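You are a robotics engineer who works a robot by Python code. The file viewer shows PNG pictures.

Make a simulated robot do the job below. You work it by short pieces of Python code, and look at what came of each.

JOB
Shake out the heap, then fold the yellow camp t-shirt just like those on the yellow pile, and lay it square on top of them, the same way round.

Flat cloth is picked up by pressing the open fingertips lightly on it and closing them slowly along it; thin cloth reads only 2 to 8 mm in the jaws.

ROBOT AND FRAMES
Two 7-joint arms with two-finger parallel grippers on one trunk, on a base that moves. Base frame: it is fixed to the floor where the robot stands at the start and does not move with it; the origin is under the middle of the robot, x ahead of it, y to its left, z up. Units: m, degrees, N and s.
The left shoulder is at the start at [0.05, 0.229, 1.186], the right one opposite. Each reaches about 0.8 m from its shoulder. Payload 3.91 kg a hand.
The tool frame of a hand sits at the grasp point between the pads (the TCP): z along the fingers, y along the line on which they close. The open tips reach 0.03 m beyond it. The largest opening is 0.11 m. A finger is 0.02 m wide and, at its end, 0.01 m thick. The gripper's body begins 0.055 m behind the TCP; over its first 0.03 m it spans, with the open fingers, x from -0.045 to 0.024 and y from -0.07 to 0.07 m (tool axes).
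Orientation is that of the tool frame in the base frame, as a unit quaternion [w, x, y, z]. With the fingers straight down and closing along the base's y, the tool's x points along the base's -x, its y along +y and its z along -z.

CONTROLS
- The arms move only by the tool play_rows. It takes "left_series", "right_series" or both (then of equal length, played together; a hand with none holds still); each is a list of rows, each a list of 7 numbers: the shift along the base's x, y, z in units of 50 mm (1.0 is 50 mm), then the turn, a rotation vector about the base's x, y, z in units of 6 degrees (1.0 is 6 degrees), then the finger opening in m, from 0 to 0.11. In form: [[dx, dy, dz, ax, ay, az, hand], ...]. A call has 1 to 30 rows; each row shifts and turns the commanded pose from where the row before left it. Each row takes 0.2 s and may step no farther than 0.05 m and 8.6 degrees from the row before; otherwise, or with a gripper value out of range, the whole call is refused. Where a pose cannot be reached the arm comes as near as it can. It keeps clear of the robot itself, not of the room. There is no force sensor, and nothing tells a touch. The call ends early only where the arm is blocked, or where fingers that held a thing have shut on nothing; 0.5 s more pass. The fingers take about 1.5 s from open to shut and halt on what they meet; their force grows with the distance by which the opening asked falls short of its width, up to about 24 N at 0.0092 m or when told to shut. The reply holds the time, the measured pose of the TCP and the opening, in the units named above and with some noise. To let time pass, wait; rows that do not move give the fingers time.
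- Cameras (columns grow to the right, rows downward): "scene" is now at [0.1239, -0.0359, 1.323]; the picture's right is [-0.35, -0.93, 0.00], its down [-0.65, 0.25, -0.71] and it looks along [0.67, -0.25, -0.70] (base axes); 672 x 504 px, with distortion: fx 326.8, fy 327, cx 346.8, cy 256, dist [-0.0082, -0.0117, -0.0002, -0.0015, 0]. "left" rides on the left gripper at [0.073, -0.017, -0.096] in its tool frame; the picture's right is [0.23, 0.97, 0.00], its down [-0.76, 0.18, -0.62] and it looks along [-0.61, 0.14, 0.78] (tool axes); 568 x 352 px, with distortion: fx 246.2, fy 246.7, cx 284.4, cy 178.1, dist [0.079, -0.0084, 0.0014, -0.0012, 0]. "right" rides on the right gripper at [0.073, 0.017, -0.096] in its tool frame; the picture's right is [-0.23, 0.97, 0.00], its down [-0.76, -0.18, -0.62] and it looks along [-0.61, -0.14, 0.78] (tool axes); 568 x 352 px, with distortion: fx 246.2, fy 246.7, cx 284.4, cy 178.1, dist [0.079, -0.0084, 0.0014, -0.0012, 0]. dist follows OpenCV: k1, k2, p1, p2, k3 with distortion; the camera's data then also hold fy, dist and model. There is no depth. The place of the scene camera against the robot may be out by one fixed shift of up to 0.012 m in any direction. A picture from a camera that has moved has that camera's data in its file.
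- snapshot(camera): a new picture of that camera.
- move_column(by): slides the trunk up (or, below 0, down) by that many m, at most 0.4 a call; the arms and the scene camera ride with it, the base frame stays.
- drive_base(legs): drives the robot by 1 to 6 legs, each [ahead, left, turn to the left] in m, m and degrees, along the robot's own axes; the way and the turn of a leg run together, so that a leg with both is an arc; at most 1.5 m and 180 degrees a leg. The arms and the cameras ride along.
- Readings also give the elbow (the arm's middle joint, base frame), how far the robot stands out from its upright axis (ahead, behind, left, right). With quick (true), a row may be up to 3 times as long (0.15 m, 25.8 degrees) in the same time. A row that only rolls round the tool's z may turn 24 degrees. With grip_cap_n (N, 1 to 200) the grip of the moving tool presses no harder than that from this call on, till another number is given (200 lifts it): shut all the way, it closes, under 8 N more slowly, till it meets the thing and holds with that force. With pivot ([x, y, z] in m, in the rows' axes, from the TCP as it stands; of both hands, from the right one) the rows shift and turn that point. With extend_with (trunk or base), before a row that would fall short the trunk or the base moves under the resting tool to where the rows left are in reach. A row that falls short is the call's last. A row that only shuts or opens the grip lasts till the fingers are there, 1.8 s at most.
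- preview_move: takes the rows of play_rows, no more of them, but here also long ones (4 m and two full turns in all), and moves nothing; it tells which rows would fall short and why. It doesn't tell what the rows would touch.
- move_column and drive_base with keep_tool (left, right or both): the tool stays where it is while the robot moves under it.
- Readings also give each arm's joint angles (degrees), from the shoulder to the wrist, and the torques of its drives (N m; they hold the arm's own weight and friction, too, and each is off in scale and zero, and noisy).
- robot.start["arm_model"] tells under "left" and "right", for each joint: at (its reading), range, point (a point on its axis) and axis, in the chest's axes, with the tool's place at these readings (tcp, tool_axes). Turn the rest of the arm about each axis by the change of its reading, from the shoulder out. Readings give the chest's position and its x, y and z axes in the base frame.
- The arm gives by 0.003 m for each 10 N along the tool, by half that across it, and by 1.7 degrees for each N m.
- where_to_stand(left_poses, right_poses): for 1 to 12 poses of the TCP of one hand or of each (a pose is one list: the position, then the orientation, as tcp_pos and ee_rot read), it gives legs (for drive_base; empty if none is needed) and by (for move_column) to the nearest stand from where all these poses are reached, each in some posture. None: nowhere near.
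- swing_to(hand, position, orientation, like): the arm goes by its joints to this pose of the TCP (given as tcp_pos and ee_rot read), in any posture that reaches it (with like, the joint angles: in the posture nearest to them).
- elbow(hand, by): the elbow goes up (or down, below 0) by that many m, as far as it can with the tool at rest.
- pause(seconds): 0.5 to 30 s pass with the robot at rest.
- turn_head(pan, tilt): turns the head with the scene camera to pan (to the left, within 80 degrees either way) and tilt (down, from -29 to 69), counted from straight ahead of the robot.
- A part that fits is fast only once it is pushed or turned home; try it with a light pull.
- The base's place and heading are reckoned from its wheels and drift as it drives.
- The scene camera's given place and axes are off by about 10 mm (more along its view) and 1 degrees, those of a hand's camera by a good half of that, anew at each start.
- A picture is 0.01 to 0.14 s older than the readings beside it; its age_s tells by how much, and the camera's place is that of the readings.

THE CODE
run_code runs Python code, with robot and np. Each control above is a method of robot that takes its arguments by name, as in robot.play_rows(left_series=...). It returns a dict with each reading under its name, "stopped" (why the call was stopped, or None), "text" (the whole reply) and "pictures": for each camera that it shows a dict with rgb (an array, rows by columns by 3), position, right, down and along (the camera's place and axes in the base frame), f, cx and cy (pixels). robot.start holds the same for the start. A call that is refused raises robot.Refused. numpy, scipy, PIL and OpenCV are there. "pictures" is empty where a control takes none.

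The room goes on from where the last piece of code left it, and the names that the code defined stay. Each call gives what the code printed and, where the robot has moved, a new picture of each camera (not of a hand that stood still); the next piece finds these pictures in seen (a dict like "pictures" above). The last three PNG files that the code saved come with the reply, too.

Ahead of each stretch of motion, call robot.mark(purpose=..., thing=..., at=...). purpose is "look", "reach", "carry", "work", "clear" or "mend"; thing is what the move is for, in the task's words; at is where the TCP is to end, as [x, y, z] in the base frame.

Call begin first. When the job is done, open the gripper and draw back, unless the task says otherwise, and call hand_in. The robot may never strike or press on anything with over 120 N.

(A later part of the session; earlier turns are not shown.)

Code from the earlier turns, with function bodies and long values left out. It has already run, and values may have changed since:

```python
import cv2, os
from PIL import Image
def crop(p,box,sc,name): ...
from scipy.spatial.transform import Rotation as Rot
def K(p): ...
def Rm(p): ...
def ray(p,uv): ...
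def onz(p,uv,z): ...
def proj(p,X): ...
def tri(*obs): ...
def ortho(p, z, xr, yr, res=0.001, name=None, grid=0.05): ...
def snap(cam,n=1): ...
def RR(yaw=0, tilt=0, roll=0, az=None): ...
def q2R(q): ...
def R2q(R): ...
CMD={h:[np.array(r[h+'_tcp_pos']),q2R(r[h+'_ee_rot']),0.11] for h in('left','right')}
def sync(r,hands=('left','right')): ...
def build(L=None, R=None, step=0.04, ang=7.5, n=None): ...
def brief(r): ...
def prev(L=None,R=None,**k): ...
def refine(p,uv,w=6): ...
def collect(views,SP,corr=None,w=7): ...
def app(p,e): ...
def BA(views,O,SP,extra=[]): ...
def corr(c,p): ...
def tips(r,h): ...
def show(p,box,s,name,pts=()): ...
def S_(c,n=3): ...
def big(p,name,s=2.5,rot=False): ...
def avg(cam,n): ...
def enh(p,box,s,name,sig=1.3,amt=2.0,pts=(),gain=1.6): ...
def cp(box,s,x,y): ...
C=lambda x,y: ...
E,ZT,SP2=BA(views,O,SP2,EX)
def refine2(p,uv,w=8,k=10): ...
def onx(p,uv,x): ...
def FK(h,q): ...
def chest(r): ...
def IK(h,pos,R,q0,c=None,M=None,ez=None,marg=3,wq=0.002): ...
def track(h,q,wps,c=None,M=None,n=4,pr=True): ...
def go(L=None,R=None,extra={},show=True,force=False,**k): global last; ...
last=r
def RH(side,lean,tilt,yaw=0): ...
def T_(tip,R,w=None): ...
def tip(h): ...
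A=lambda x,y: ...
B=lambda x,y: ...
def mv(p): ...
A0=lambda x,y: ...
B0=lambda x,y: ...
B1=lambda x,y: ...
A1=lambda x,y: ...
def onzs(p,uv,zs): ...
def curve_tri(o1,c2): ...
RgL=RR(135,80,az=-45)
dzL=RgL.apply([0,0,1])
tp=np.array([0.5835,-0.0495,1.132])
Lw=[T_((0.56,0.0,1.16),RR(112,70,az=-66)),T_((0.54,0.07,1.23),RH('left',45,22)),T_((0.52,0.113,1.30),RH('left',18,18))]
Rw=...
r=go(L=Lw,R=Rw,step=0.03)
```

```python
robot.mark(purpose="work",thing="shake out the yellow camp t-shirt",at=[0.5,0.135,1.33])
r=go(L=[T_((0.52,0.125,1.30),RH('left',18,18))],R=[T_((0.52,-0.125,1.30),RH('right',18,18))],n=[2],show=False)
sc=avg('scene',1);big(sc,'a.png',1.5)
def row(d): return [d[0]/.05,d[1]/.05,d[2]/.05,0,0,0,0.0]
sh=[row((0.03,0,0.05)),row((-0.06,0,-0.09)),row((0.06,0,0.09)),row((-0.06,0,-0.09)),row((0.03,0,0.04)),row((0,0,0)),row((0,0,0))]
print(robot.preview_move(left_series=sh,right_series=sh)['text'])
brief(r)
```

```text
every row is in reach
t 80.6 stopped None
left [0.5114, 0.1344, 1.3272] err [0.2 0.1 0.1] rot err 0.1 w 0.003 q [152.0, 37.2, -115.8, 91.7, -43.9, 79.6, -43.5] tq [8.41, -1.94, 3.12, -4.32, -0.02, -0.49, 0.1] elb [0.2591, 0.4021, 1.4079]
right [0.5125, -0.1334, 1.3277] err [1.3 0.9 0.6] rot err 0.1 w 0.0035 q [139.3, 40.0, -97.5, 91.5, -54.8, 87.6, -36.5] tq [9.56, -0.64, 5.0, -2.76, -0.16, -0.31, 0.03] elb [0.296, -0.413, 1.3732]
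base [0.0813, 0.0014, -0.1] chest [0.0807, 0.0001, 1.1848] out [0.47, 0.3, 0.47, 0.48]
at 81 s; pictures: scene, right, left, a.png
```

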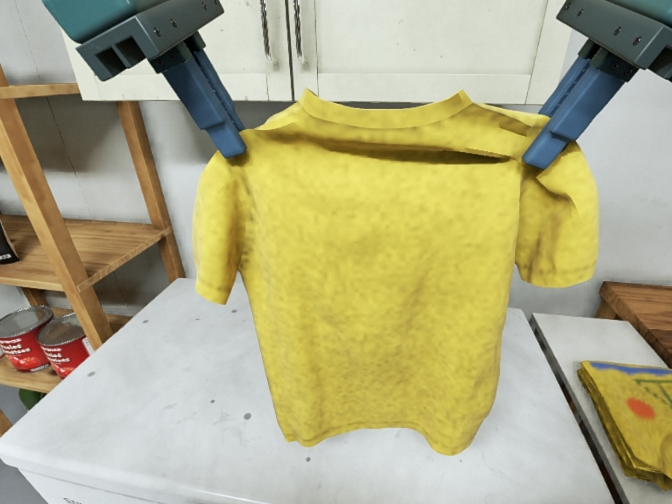

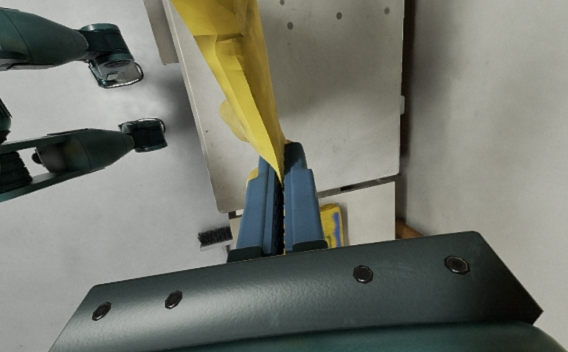

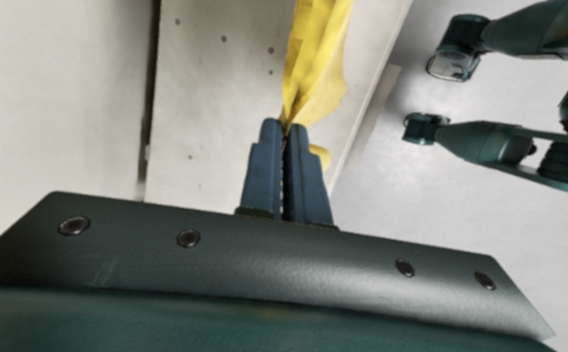

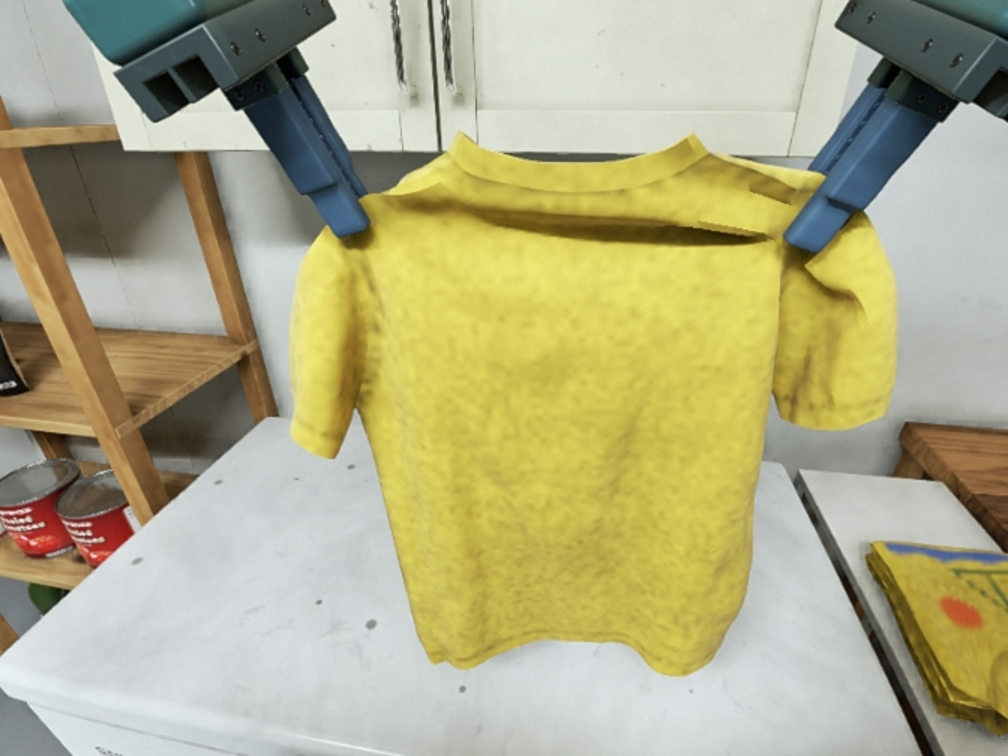

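```python
ds=[(0.03,0,0.05),(-0.06,0,-0.085),(0.06,0,0.085),(-0.06,0,-0.085),(0.03,0,0.035),(0,0,0),(0,0,0)]
Ls=[row(d) for d in ds];Rs=[row(d) for d in ds];Ls[0][1]=-0.002/.05;Rs[0][1]=0.002/.05
r=robot.play_rows(left_series=Ls,right_series=Rs,quick=True);last=r
CMD['left'][0]=CMD['left'][0]+[0,-0.002,0];CMD['right'][0]=CMD['right'][0]+[0,0.002,0]
brief(r)
sc=avg('scene',2);big(sc,'a.png',2)
```

```text
t 83.7 stopped None
left [0.5103, 0.1324, 1.3275] err [-0.9  0.1  0.4] rot err 0.1 w 0.003 q [149.6, 37.9, -112.3, 91.9, -46.2, 80.9, -41.7] tq [8.49, -1.28, 3.28, -3.67, -0.09, -0.66, 0.18] elb [0.2669, 0.4049, 1.4029]
right [0.5113, -0.1318, 1.3277] err [0.1 0.5 0.6] rot err 0.1 w 0.0035 q [139.3, 39.8, -97.6, 91.7, -54.8, 87.3, -36.2] tq [10.35, -0.3, 5.16, -3.03, -0.22, -0.43, 0.05] elb [0.2958, -0.4119, 1.374]
base [0.0812, 0.0014, -0.1] chest [0.0799, 0.0001, 1.1856] out [0.47, 0.3, 0.48, 0.48]
at 84 s; pictures: scene, a.png
```

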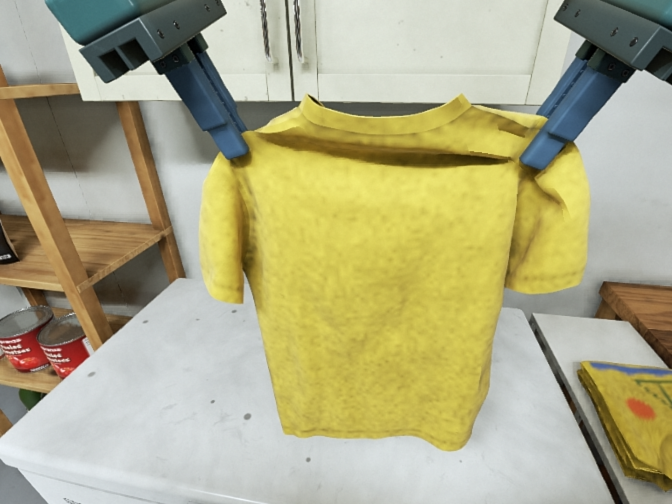

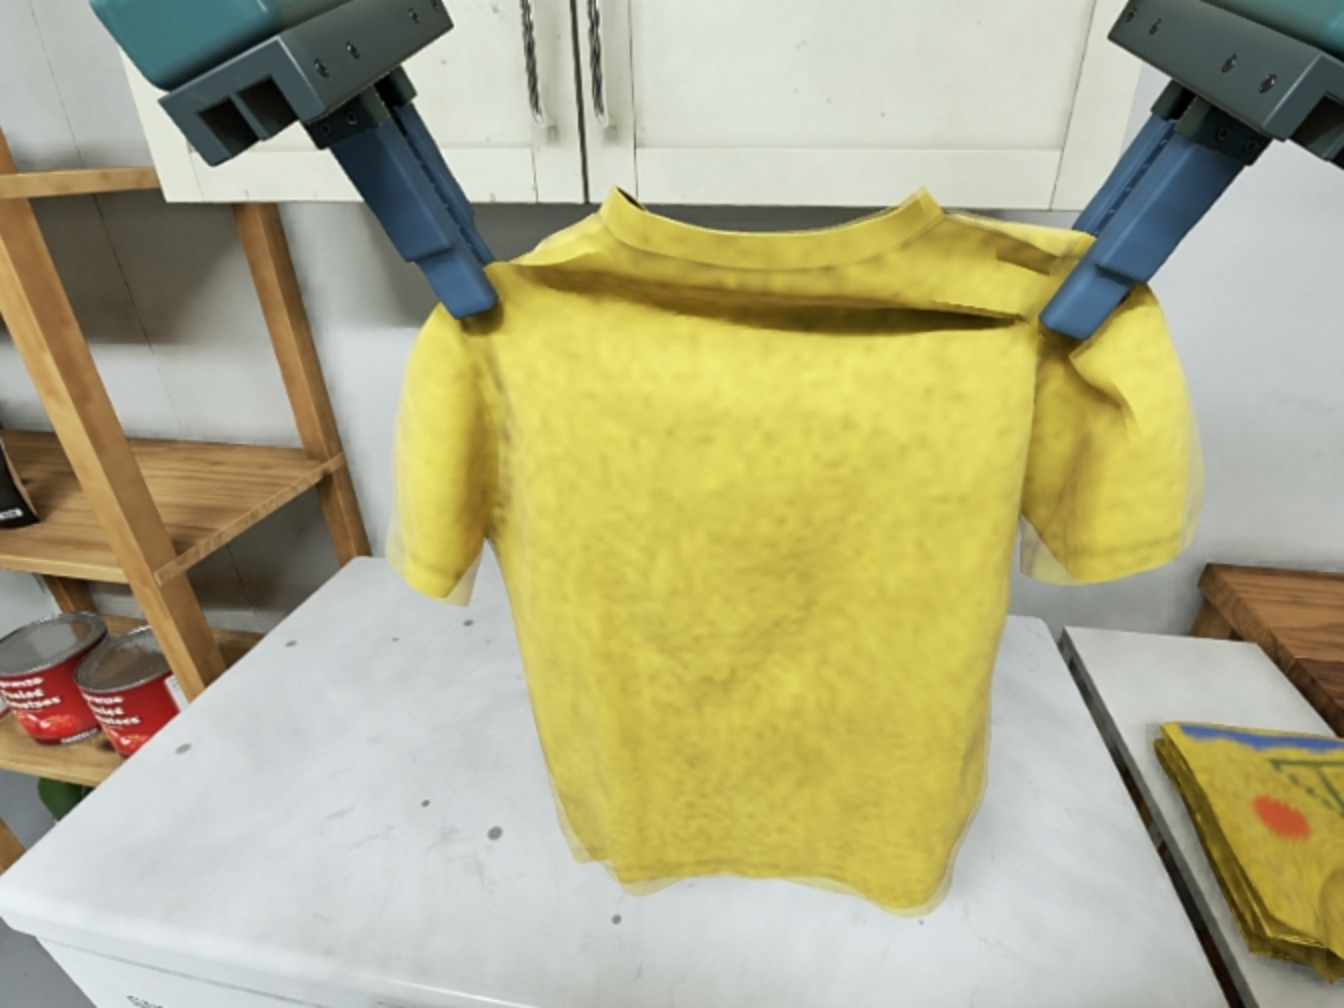

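```python
sc=avg('scene',3);le=avg('left',2);ri=avg('right',2);sc12,le12,ri12=sc,le,ri
print(onx(sc,[(310,93),(461,94),(236,158),(530,167),(247,270),(510,262),(310,443),(455,452),(380,437)],0.52).tolist())
for x in (0.74,0.76,0.78,0.80,0.82):
    print(x,robot.where_to_stand(left_poses=[[x,0.15,0.88]+R2q(RH('left',0,0))],right_poses=[[x,-0.15,0.88]+R2q(RH('right',0,0))])['text'].replace('\n',' '))
big(ri,'a.png',2);big(le,'b.png',2);big(sc,'c.png',2)
```

```text
[[0.52, 0.0616, 1.3445], [0.52, -0.0574, 1.3448], [0.52, 0.1309, 1.2921], [0.52, -0.1243, 1.2898], [0.52, 0.1381, 1.1751], [0.52, -0.1295, 1.197], [0.52, 0.0861, 0.8729], [0.52, -0.1286, 0.8758], [0.52, -0.0175, 0.9001]]
0.74 legs: None by: None
0.76 legs: None by: None
0.78 legs: None by: None
0.8 legs: None by: None
0.82 legs: None by: None
at 87 s; pictures: scene, a.png, b.png, c.png
```

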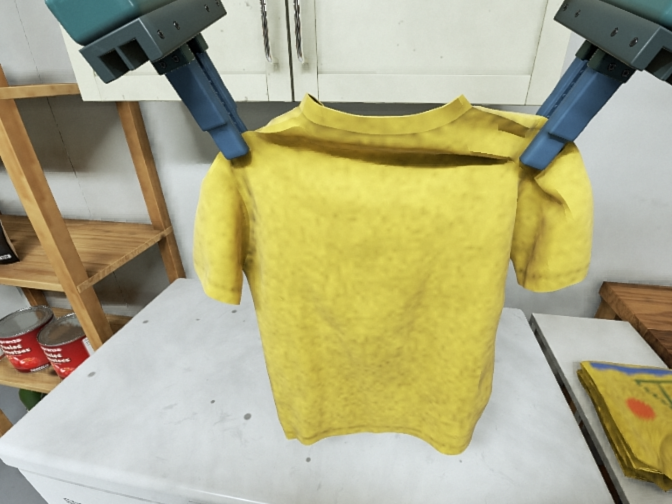

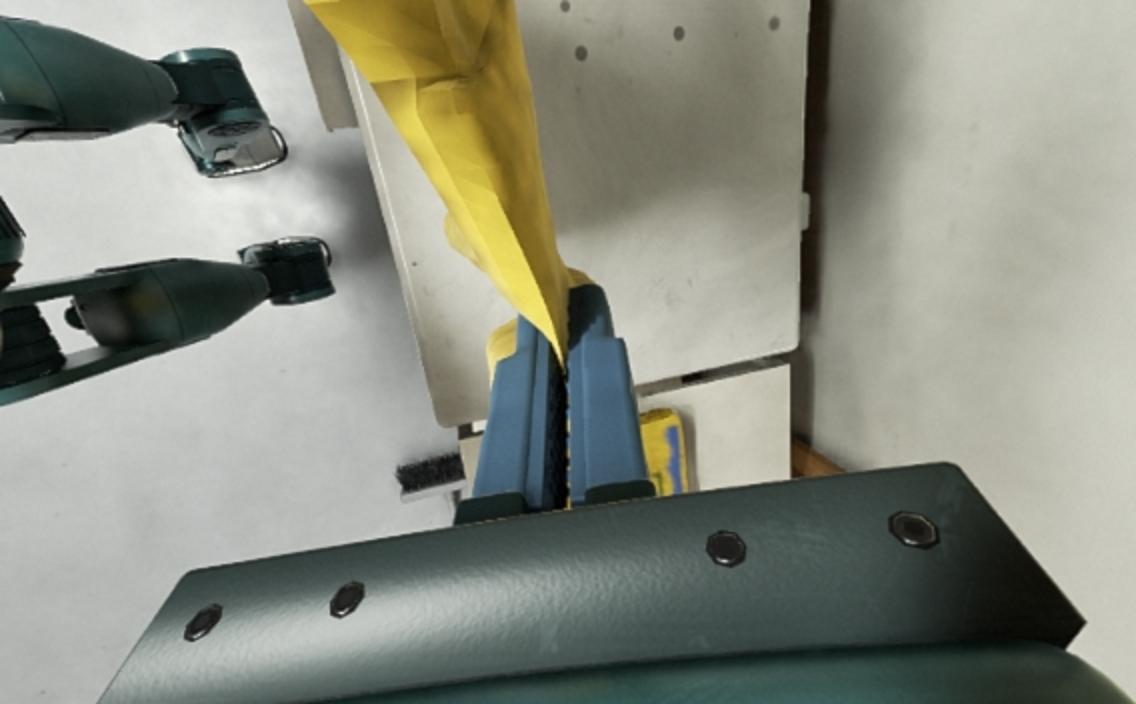

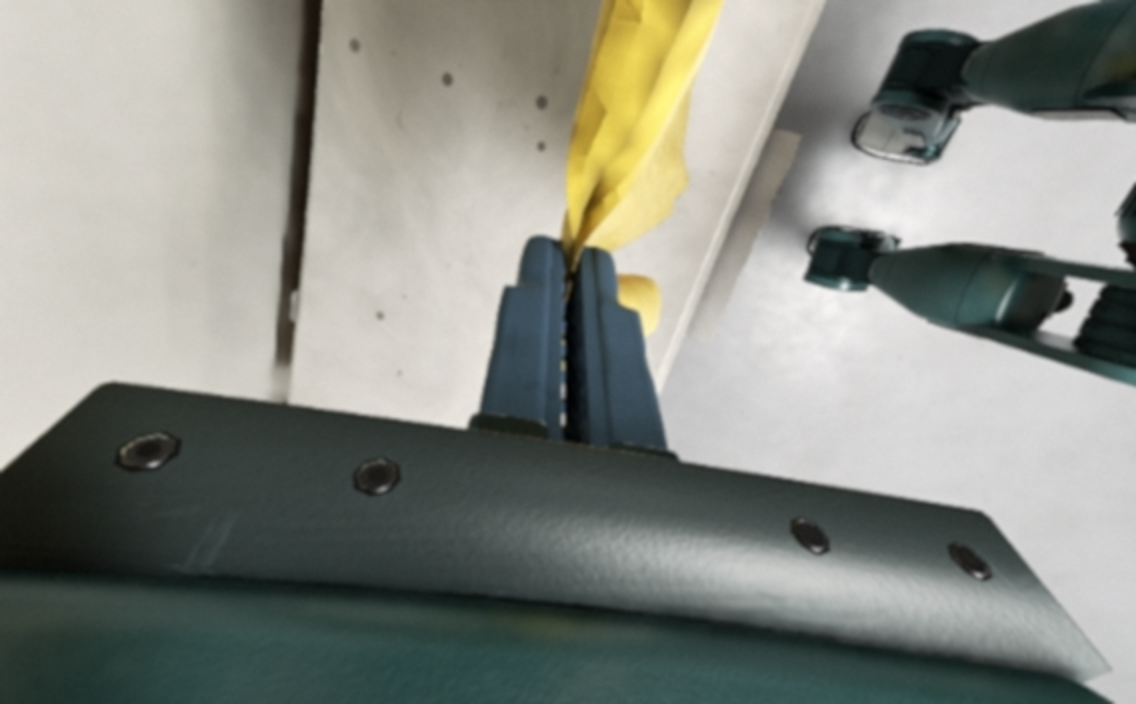

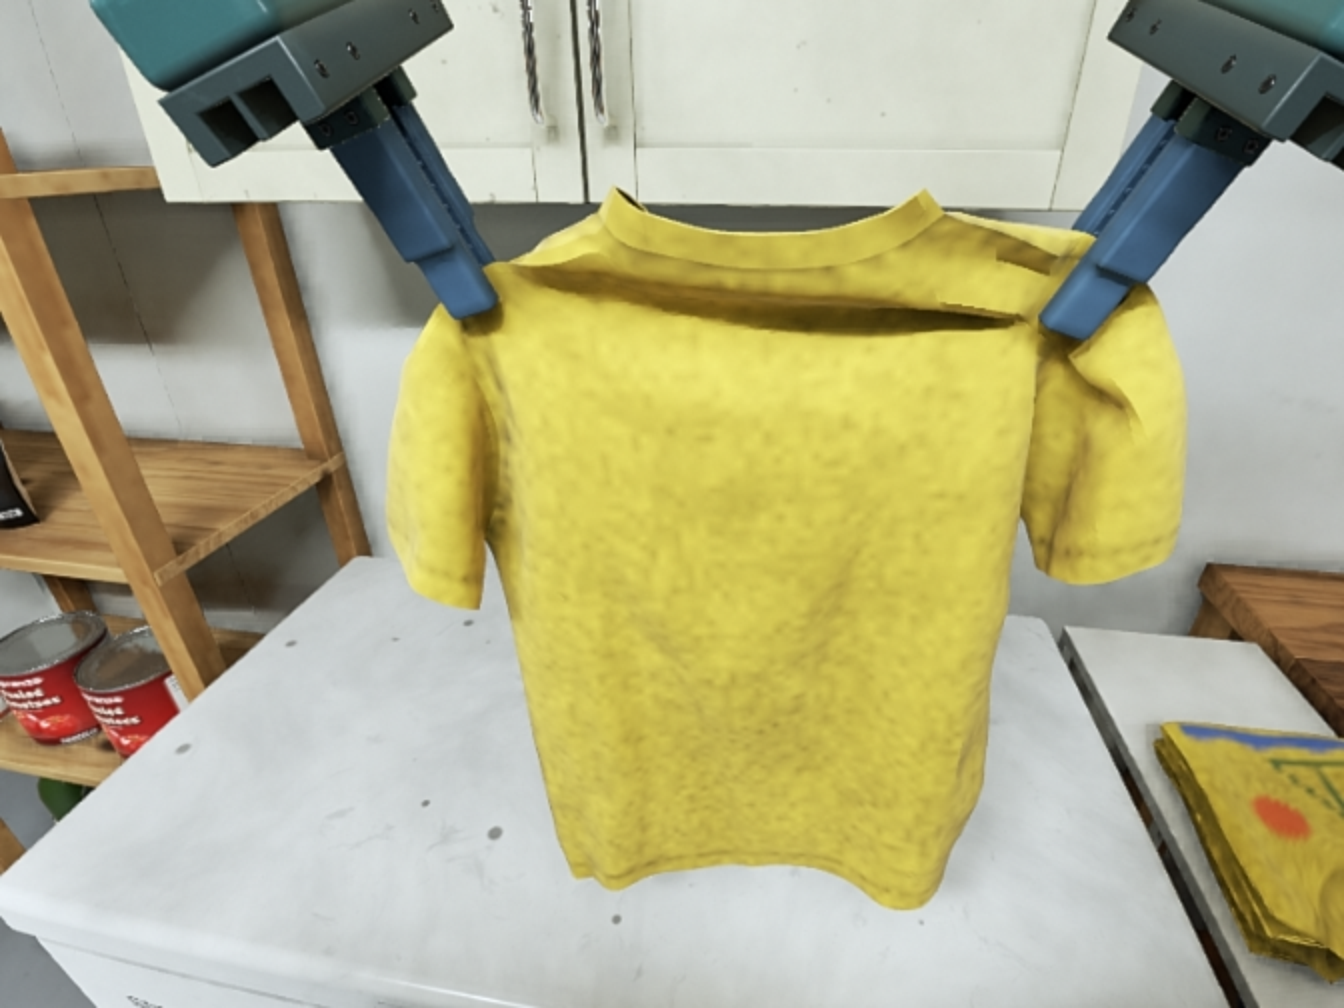

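```python
YAW=-4.6;O_=np.array([0.439,-0.029]);RZ=Rot.from_euler('z',YAW,degrees=True)
def W(u,v,h=0): return RZ.apply([u,v,0])+[O_[0],O_[1],ZT+h]
def UV(X):
    X=np.array(X,float);return RZ.inv().apply(X-[O_[0],O_[1],ZT]).round(4)
def both(u,v,h,lean,tilt,w=None,tw=0,v0=0):
    return T_(W(u,v0+v,h),RH('left',lean,tilt,YAW+tw),w),T_(W(u,v0-v,h),RH('right',lean,tilt,YAW-tw),w)
def go2(ws,**k): return go(L=[w[0] for w in ws],R=[w[1] for w in ws],**k)
def prev2(ws,**k): return prev(L=[w[0] for w in ws],R=[w[1] for w in ws],**k)
ws=[both(-0.025,0.123,0.44,18,8),both(-0.04,0.123,0.36,18,5),both(-0.035,0.123,0.21,18,5),both(0.03,0.123,0.17,18,5),both(0.24,0.123,0.13,18,5)]
prev2(ws,step=0.03)
```

```text
every row is in reach
at 87 s; pictures: scene
```

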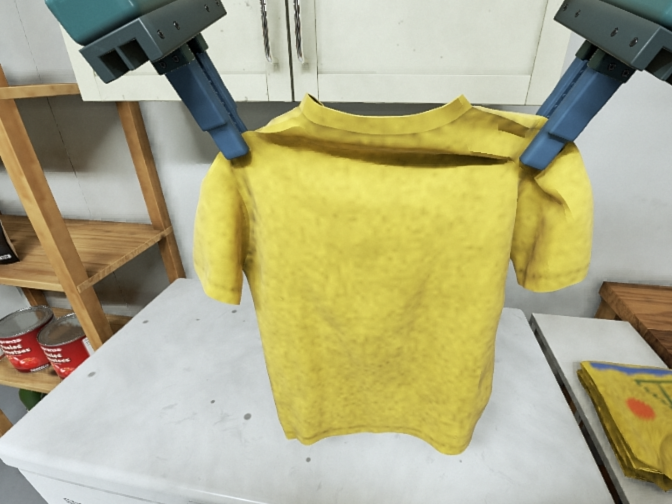

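```python
ws=[both(-0.05,0.123,0.445,18,5),both(-0.06,0.123,0.36,18,0),both(-0.045,0.123,0.21,18,0),both(0.03,0.123,0.17,18,3),both(0.21,0.123,0.135,18,5)]
robot.mark(purpose="work",thing="lay the t-shirt flat, face down, on the freezer lid",at=ws[-1][0][0].tolist())
r=go2(ws,step=0.032)
if r is not None:
    r=robot.turn_head(pan=-4,tilt=48);last=r
    sc=avg('scene',2);big(sc,'a.png',2)
```

```text
t 91.6 stopped None
left [0.6562, 0.0867, 1.0083] err [-0.3  0.5  0.7] rot err 0.3 w 0.003 q [105.0, 22.3, -116.5, 70.3, -56.4, 61.7, -58.1] tq [14.8, 1.1, 4.44, -1.76, 0.11, -0.45, 0.15] elb [0.4171, 0.3301, 1.254]
right [0.6361, -0.1765, 1.0083] err [0.9 1.  0.7] rot err 0.3 w 0.0035 q [104.0, 38.8, -111.5, 82.2, -66.7, 63.5, -49.7] tq [14.61, 1.4, 6.63, -0.8, 0.05, -0.27, 0.02] elb [0.3779, -0.4092, 1.24]
base [0.0813, 0.0014, -0.1] chest [0.0806, -0.0002, 1.1862] out [0.63, 0.3, 0.4, 0.48]
at 93 s; pictures: scene, right, left, a.png
```

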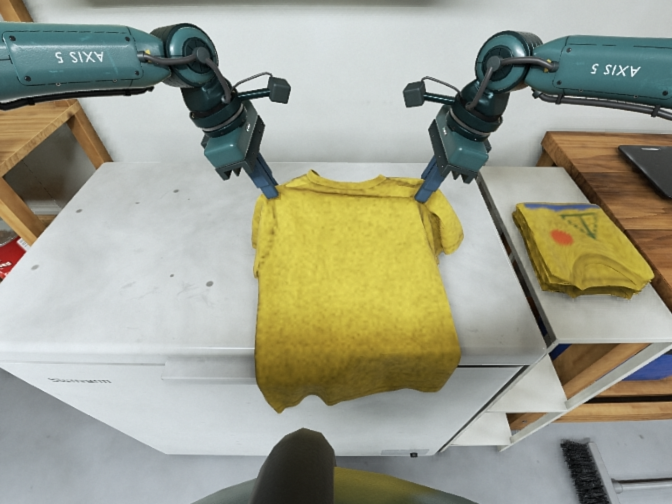

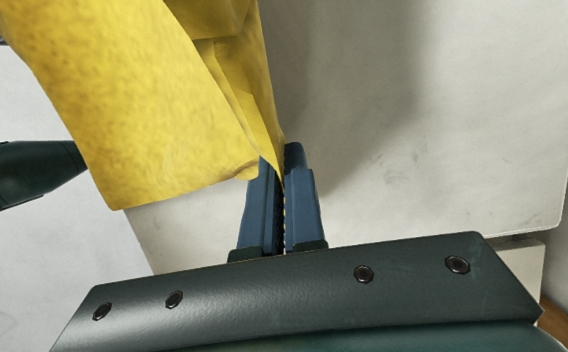

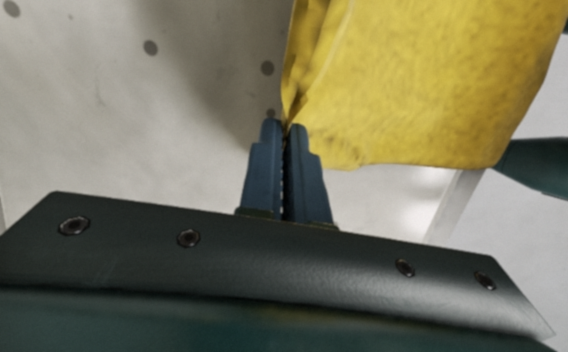

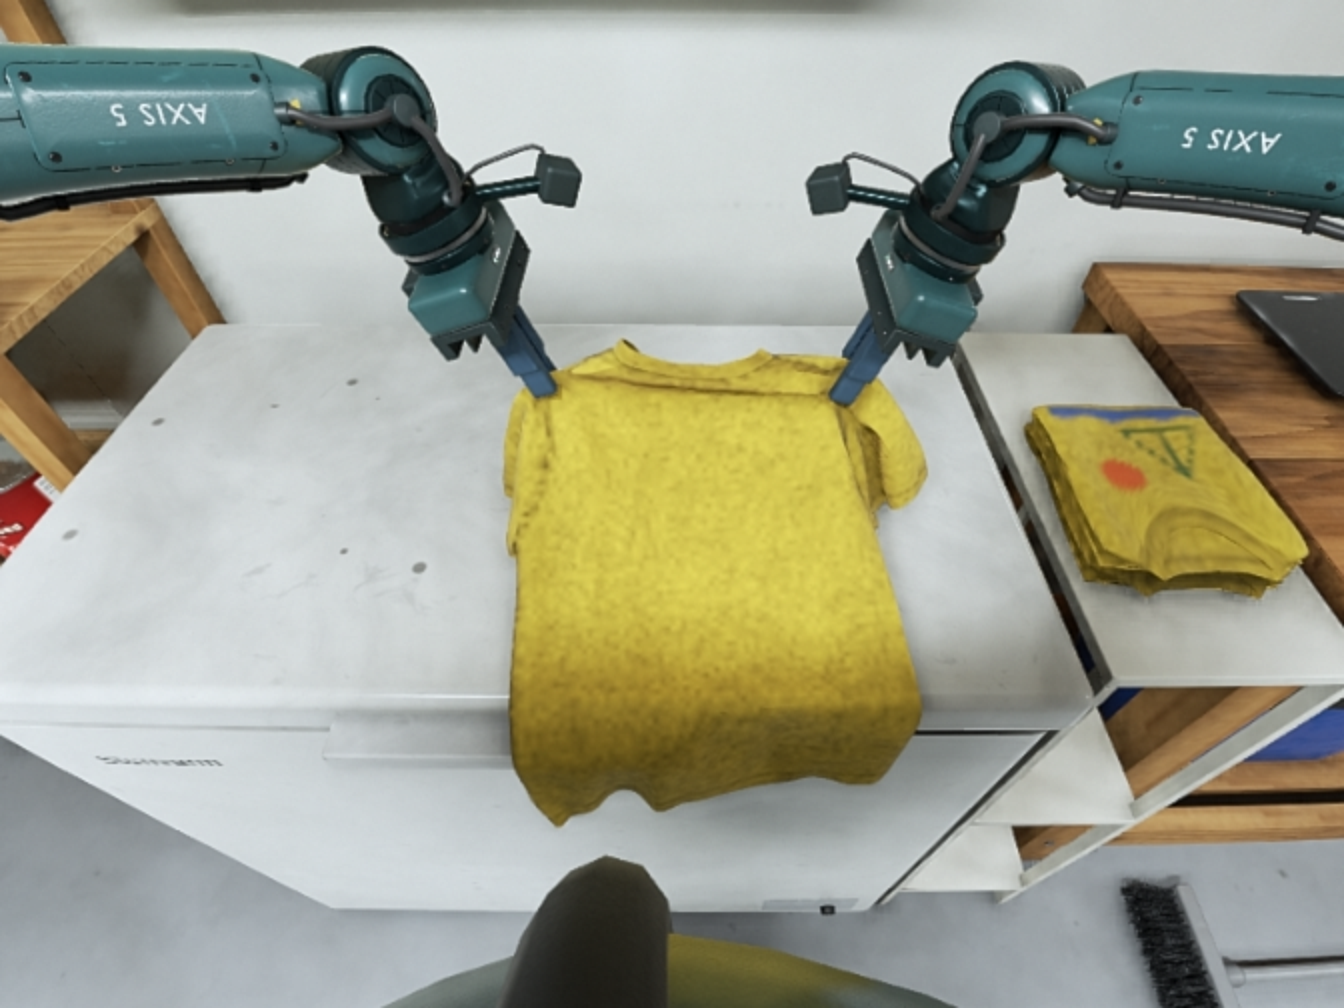

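```python
print(last['time'])
sc=avg('scene',4);sc13=sc
enh(sc,(235,160,485,300),5,'a.png',sig=0.9,amt=0.8,gain=1.4)
print('edge L,R',UV(onz(sc,(255,347),ZT)),UV(onz(sc,(459,348),ZT)))
print('lid edge',UV(onz(sc,[(100,344),(240,346),(500,350)],ZT)))
for h in(0.0,0.02,0.04,0.06): print(h,UV(onz(sc,[(256,277),(252,245),(463,236),(447,254),(438,263)],ZT+h)).tolist())
```

```text
92.8
edge L,R [0.0005 0.1428 0.    ] [-0.0004 -0.1733  0.    ]
lid edge [[ 0.0034  0.3855  0.    ]
 [ 0.002   0.1663  0.    ]
 [-0.0037 -0.2365  0.    ]]
0.0 [[0.1365, 0.1661, 0.0], [0.2161, 0.1886, 0.0], [0.2441, -0.2367, 0.0], [0.1947, -0.1938, 0.0], [0.1717, -0.172, 0.0]]
0.02 [[0.1212, 0.1593, 0.02], [0.1974, 0.1808, 0.02], [0.2243, -0.2265, 0.02], [0.1769, -0.1854, 0.02], [0.1549, -0.1646, 0.02]]
0.04 [[0.1059, 0.1524, 0.04], [0.1787, 0.173, 0.04], [0.2044, -0.2164, 0.04], [0.1591, -0.1771, 0.04], [0.1381, -0.1571, 0.04]]
0.06 [[0.0905, 0.1456, 0.06], [0.16, 0.1652, 0.06], [0.1845, -0.2062, 0.06], [0.1413, -0.1687, 0.06], [0.1213, -0.1497, 0.06]]
at 93 s; pictures: a.png
```

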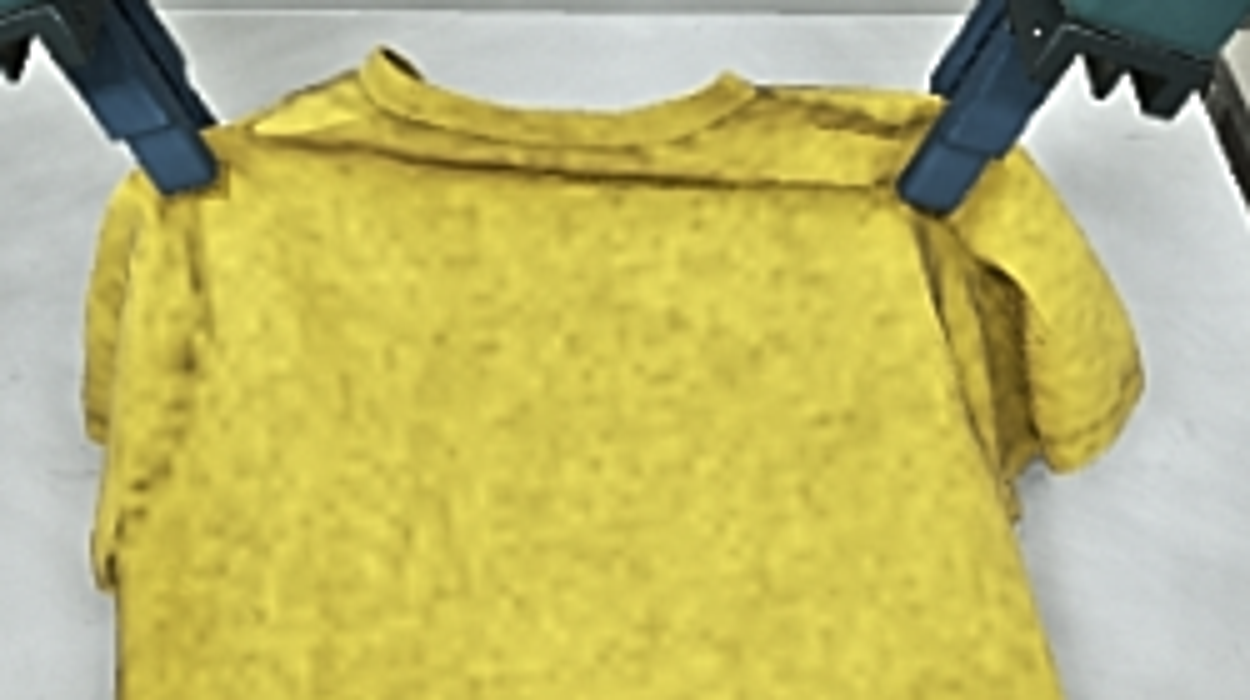

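```python
robot.mark(purpose="work",thing="lay the t-shirt flat, face down, on the freezer lid",at=W(0.415,0.108,0.04).tolist())
r=robot.drive_base(legs=[[0.08,0,-4.5]],keep_tool='both');last=r;print(r['text']);brief(r)
```

```text
time: 96.9
left_tcp_pos: [0.6563, 0.0872, 1.0084]
left_ee_rot: [-0.086, -0.664, 0.73, -0.138]
left_width: 0.003
left_joint angles: [112.5, 32.7, -122.2, 91.3, -60.3, 54.7, -47.2]
left_joint torques: [13.02, -0.08, 4.84, -1.72, 0.14, -0.41, 0.09]
left_elbow: [0.458, 0.3638, 1.2789]
right_tcp_pos: [0.6359, -0.1763, 1.0082]
right_ee_rot: [-0.077, 0.722, 0.672, 0.143]
right_width: 0.0035
right_joint angles: [107.3, 40.7, -113.8, 94.5, -68.8, 60.3, -42.6]
right_joint torques: [13.14, 0.92, 6.57, -1.23, 0.08, -0.19, -0.02]
right_elbow: [0.4001, -0.4329, 1.2518]
trunk travel left (down, up): [-0.406, 0.097]
robot x, y, heading: [0.1384, 0.002, -2.8]
stands out: [0.57, 0.3, 0.45, 0.49]
chest position: [0.135, -0.0014, 1.1856]
chest axes: [[0.9986, -0.0533, 0.0], [0.0533, 0.9986, 0.0], [0.0, 0.0, 1.0]]
head pan, tilt: [-4.0, 47.9]
stopped in leg 1: the robot was blocked (the scanner: something stands in the base's way); the commanded pose is now the measured one
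t 96.9 stopped stopped in leg 1: the robot was blocked (the scanner: something stands in the base's way); the commanded pose is now the measured one
left [0.6563, 0.0872, 1.0084] err [-0.2  1.   0.8] rot err 0.1 w 0.003 q [112.5, 32.7, -122.2, 91.3, -60.3, 54.7, -47.2] tq [13.02, -0.08, 4.84, -1.72, 0.14, -0.41, 0.09] elb [0.458, 0.3638, 1.2789]
right [0.6359, -0.1763, 1.0082] err [0.7 1.2 0.6] rot err 0.4 w 0.0035 q [107.3, 40.7, -113.8, 94.5, -68.8, 60.3, -42.6] tq [13.14, 0.92, 6.57, -1.23, 0.08, -0.19, -0.02] elb [0.4001, -0.4329, 1.2518]
base [0.1384, 0.002, -2.8] chest [0.135, -0.0014, 1.1856] out [0.57, 0.3, 0.45, 0.49]
at 97 s; pictures: scene
```

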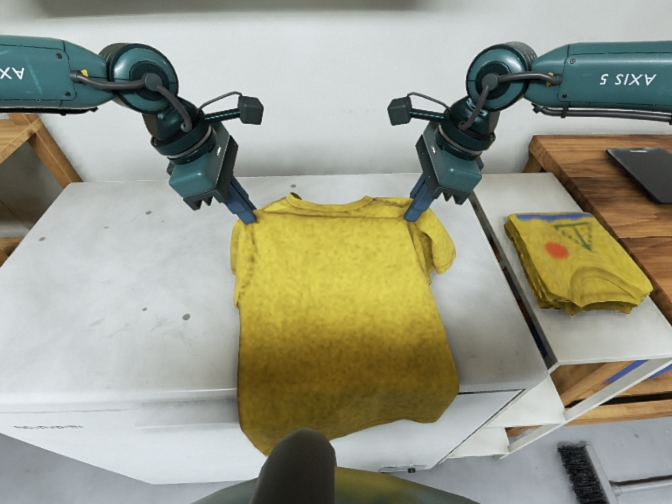

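```python
sync(last)
def pair(u,vL,vR,hL,hR,leanL,leanR,tilt,w=None):
    return T_(W(u,vL,hL),RH('left',leanL,tilt,YAW),w),T_(W(u,vR,hR),RH('right',leanR,tilt,YAW),w)
ws=[pair(0.225,0.135,-0.105,0.108,0.145,12,18,6),pair(0.285,0.078,-0.147,0.048,0.135,2,18,10)]
ws2=[pair(0.325,0.085,-0.15,0.03,0.095,2,14,14),pair(0.38,0.108,-0.135,0.02,0.035,5,8,22),pair(0.415,0.108,-0.138,0.012,0.012,6,6,28)]
prev2(ws+ws2,step=0.03)
r=go2(ws,step=0.02)
if r is not None:
    sc=avg('scene',2);enh(sc,(200,150,500,400),4,'a.png',sig=0.9,amt=0.8,gain=1.3)
```

```text
every row is in reach
t 99.0 stopped None
left [0.7241, 0.027, 0.9219] err [-0.1 -0.4  0.2] rot err 0.1 w 0.003 q [100.0, 8.7, -125.0, 65.3, -71.9, 57.0, -40.5] tq [15.39, 0.76, 3.91, -2.24, -0.01, -0.19, 0.17] elb [0.5039, 0.2388, 1.2279]
right [0.7058, -0.2073, 1.0076] err [ 0.2 -0.1  0.3] rot err 0.4 w 0.0035 q [102.9, 36.9, -110.9, 78.2, -68.5, 61.0, -55.0] tq [15.25, 1.06, 6.62, -0.8, 0.03, -0.25, 0.02] elb [0.4171, -0.4171, 1.2362]
base [0.1384, 0.002, -2.8] chest [0.135, -0.0012, 1.1852] out [0.63, 0.3, 0.33, 0.47]
at 99 s; pictures: scene, right, left, a.png
```

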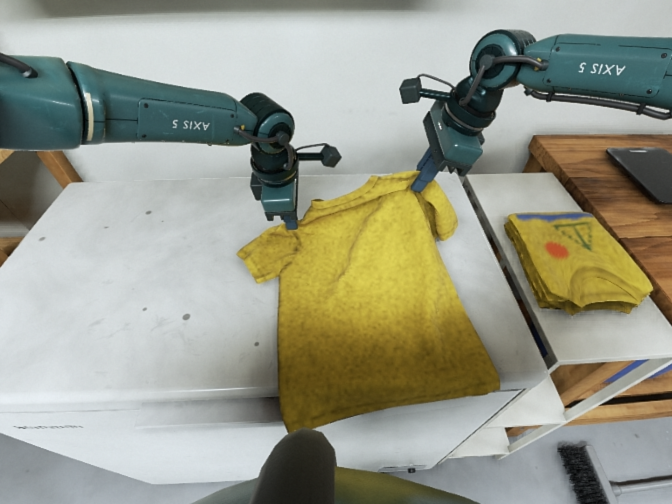

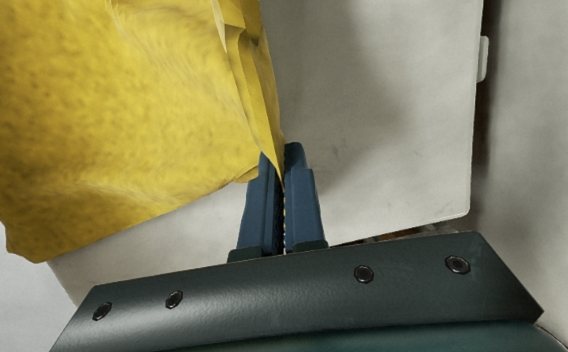

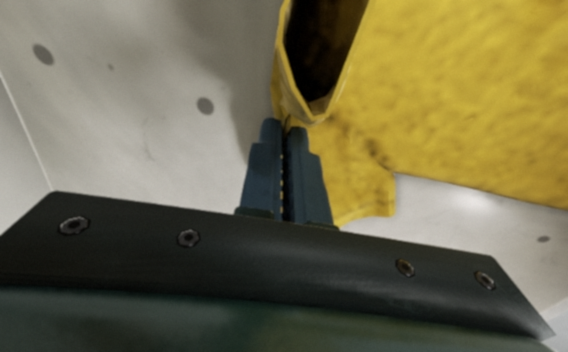

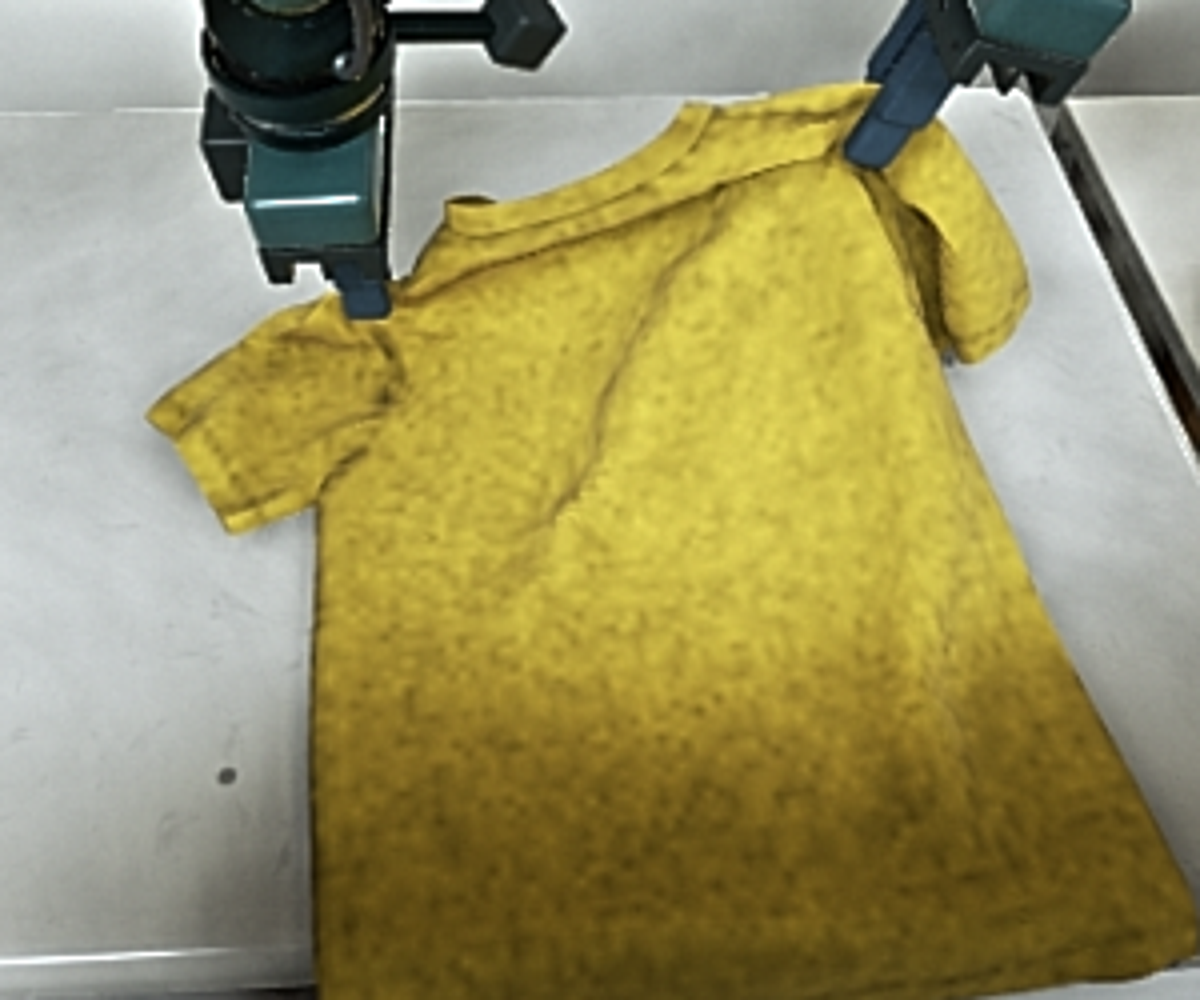

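```python
ws2=[pair(0.315,0.068,-0.168,0.035,0.10,2,12,14),pair(0.36,0.088,-0.155,0.022,0.04,4,4,21),pair(0.40,0.083,-0.163,0.014,0.016,5,5,27)]
robot.mark(purpose="work",thing="lay the t-shirt flat, face down, on the freezer lid",at=ws2[-1][0][0].tolist())
r=go2(ws2,step=0.02)
if r is not None:
    sc=avg('scene',2);enh(sc,(200,150,520,420),4,'a.png',sig=0.9,amt=0.8,gain=1.3)
def orth(p,h,ur,vr,res,name,pts=(),grid=0.05):
    q=dict(p);Ri=RZ.inv();q['position']=UV(p['position'])
    for k in('right','down','along'):q[k]=Ri.apply(p[k])
    im=ortho(q,h,ur,vr,res,None,grid)
    for a in pts: cv2.circle(im,(int((vr[1]-a[1])/res),int((ur[1]-a[0])/res)),3,(255,0,0),-1)
    if name: Image.fromarray(im).save(name)
    return im
_=orth(sc,0.004,(-0.06,0.54),(-0.36,0.28),0.0006,'b.png')
```

```text
t 101.7 stopped None
left [0.8309, 0.0259, 0.8856] err [-0.2  0.6  0.8] rot err 0.3 w 0.003 q [86.6, 0.7, -123.0, 36.4, -77.2, 42.8, -53.3] tq [16.47, 0.78, 1.8, -2.08, -0.21, -0.67, 0.17] elb [0.5052, 0.1949, 1.157]
right [0.8114, -0.2257, 0.8896] err [ 0.5 -0.6  2.8] rot err 0.2 w 0.0035 q [88.7, 19.8, -118.5, 51.5, -85.0, 41.4, -53.8] tq [14.99, 1.53, 3.79, -1.77, -0.17, -0.2, -0.02] elb [0.465, -0.3371, 1.1699]
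base [0.1383, 0.002, -2.8] chest [0.1344, -0.0011, 1.1866] out [0.72, 0.3, 0.3, 0.39]
at 102 s; pictures: scene, right, left, a.png, b.png
```

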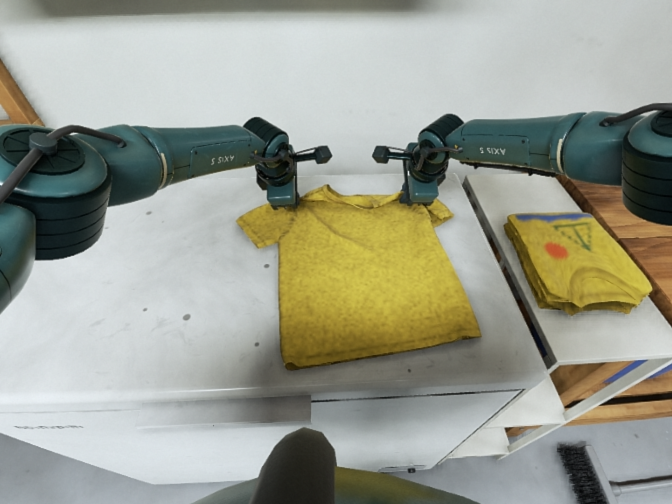

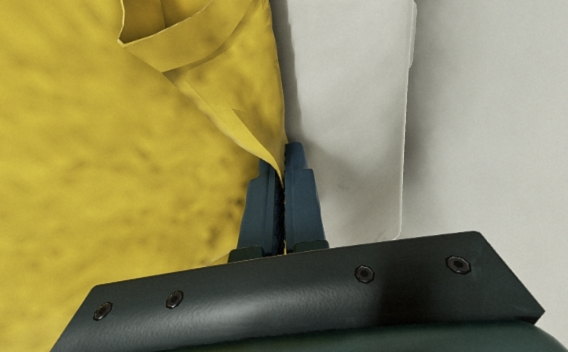

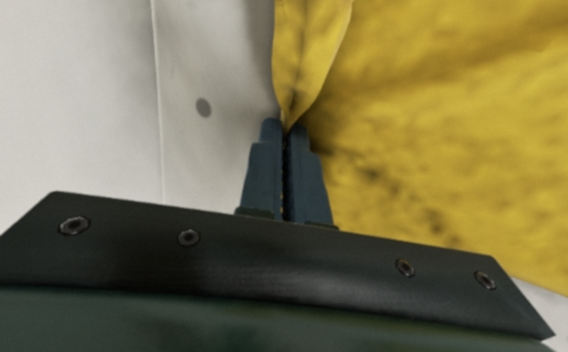

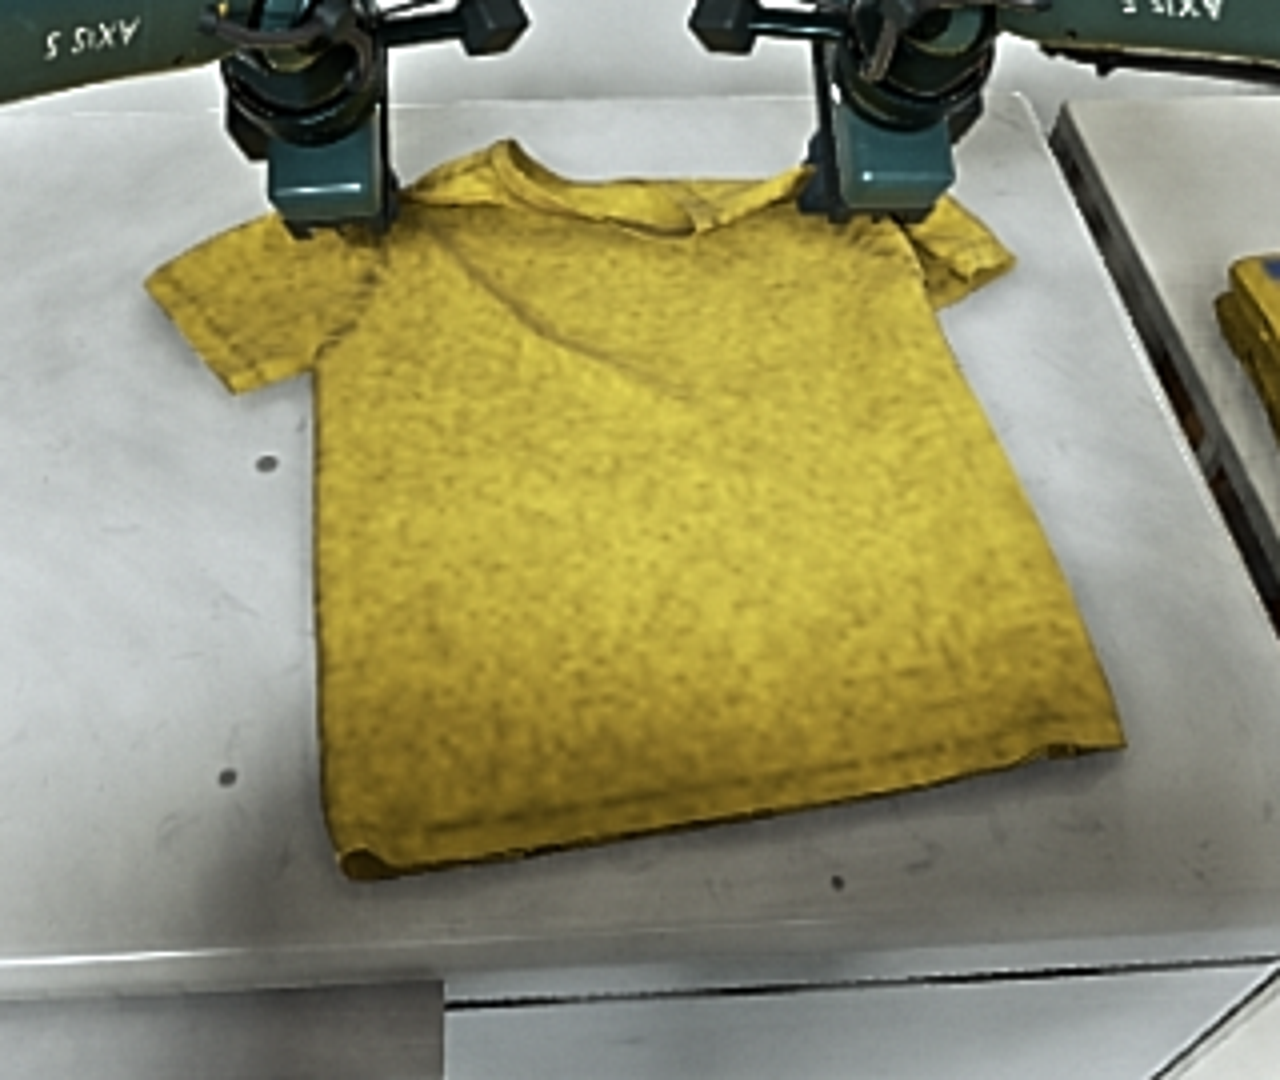

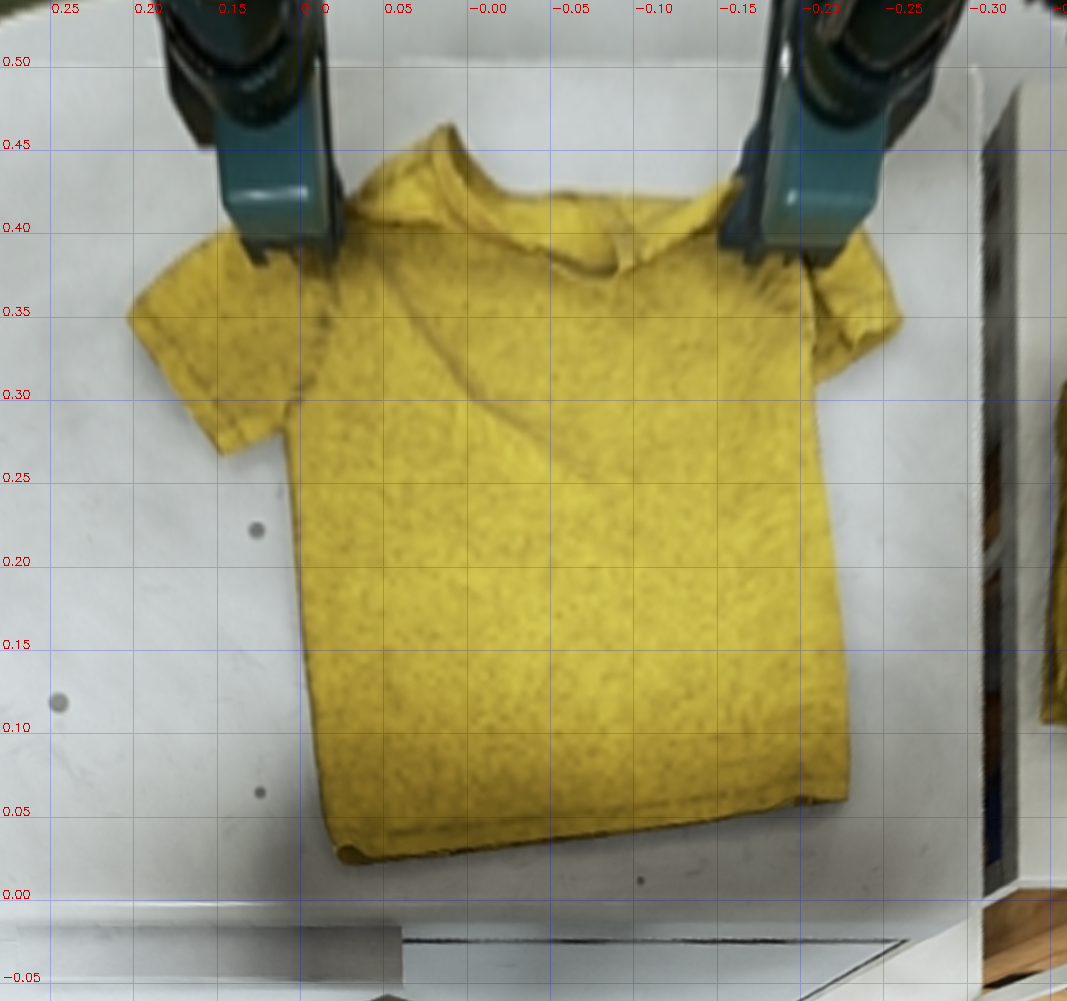

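```python
wl=[T_(W(0.40,0.083,0.020),RH('left',5,27,YAW),0.012),T_(W(0.405,0.083,0.026),RH('left',10,27,YAW),0.024),T_(W(0.412,0.088,0.04),RH('left',16,29,YAW),0.03),T_(W(0.39,0.12,0.09),RH('left',16,29,YAW),0.035),T_(W(0.31,0.19,0.13),RH('left',10,25,YAW),0.04)]
wr=[T_(W(0.40,-0.163,0.022),RH('right',5,25,YAW),0.012),T_(W(0.412,-0.163,0.027),RH('right',5,23,YAW),0.024),T_(W(0.442,-0.163,0.032),RH('right',8,28,YAW),0.03),T_(W(0.425,-0.19,0.09),RH('right',10,29,YAW),0.035),T_(W(0.31,-0.29,0.13),RH('right',10,25,YAW),0.04)]
robot.mark(purpose="clear",thing="shoulders of the t-shirt",at=wl[-1][0].tolist())
r=go(L=wl,R=wr,step=0.03,n=[2,2,2,2,0])
if r is not None:
    sc=avg('scene',3);_=orth(sc,0.004,(-0.06,0.54),(-0.36,0.28),0.0006,'b.png')
```

```text
t 105.5 stopped None
left [0.7507, 0.1421, 1.0012] err [-0.5  0.4  0.2] rot err 0.2 w 0.0394 q [111.2, 33.0, -126.3, 84.2, -79.8, 43.5, -45.9] tq [13.5, -0.99, 4.6, -2.43, 0.04, -0.48, 0.09] elb [0.4599, 0.3659, 1.272]
right [0.7118, -0.3472, 1.0012] err [-0.1 -0.1  0.2] rot err 0.3 w 0.0397 q [106.3, 52.9, -117.2, 84.5, -83.0, 50.6, -60.6] tq [12.86, -0.57, 6.9, -1.16, 0.02, -0.28, -0.04] elb [0.3559, -0.4791, 1.233]
base [0.1383, 0.002, -2.8] chest [0.135, -0.001, 1.1857] out [0.65, 0.3, 0.46, 0.53]
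at 105 s; pictures: scene, right, left, b.png
```

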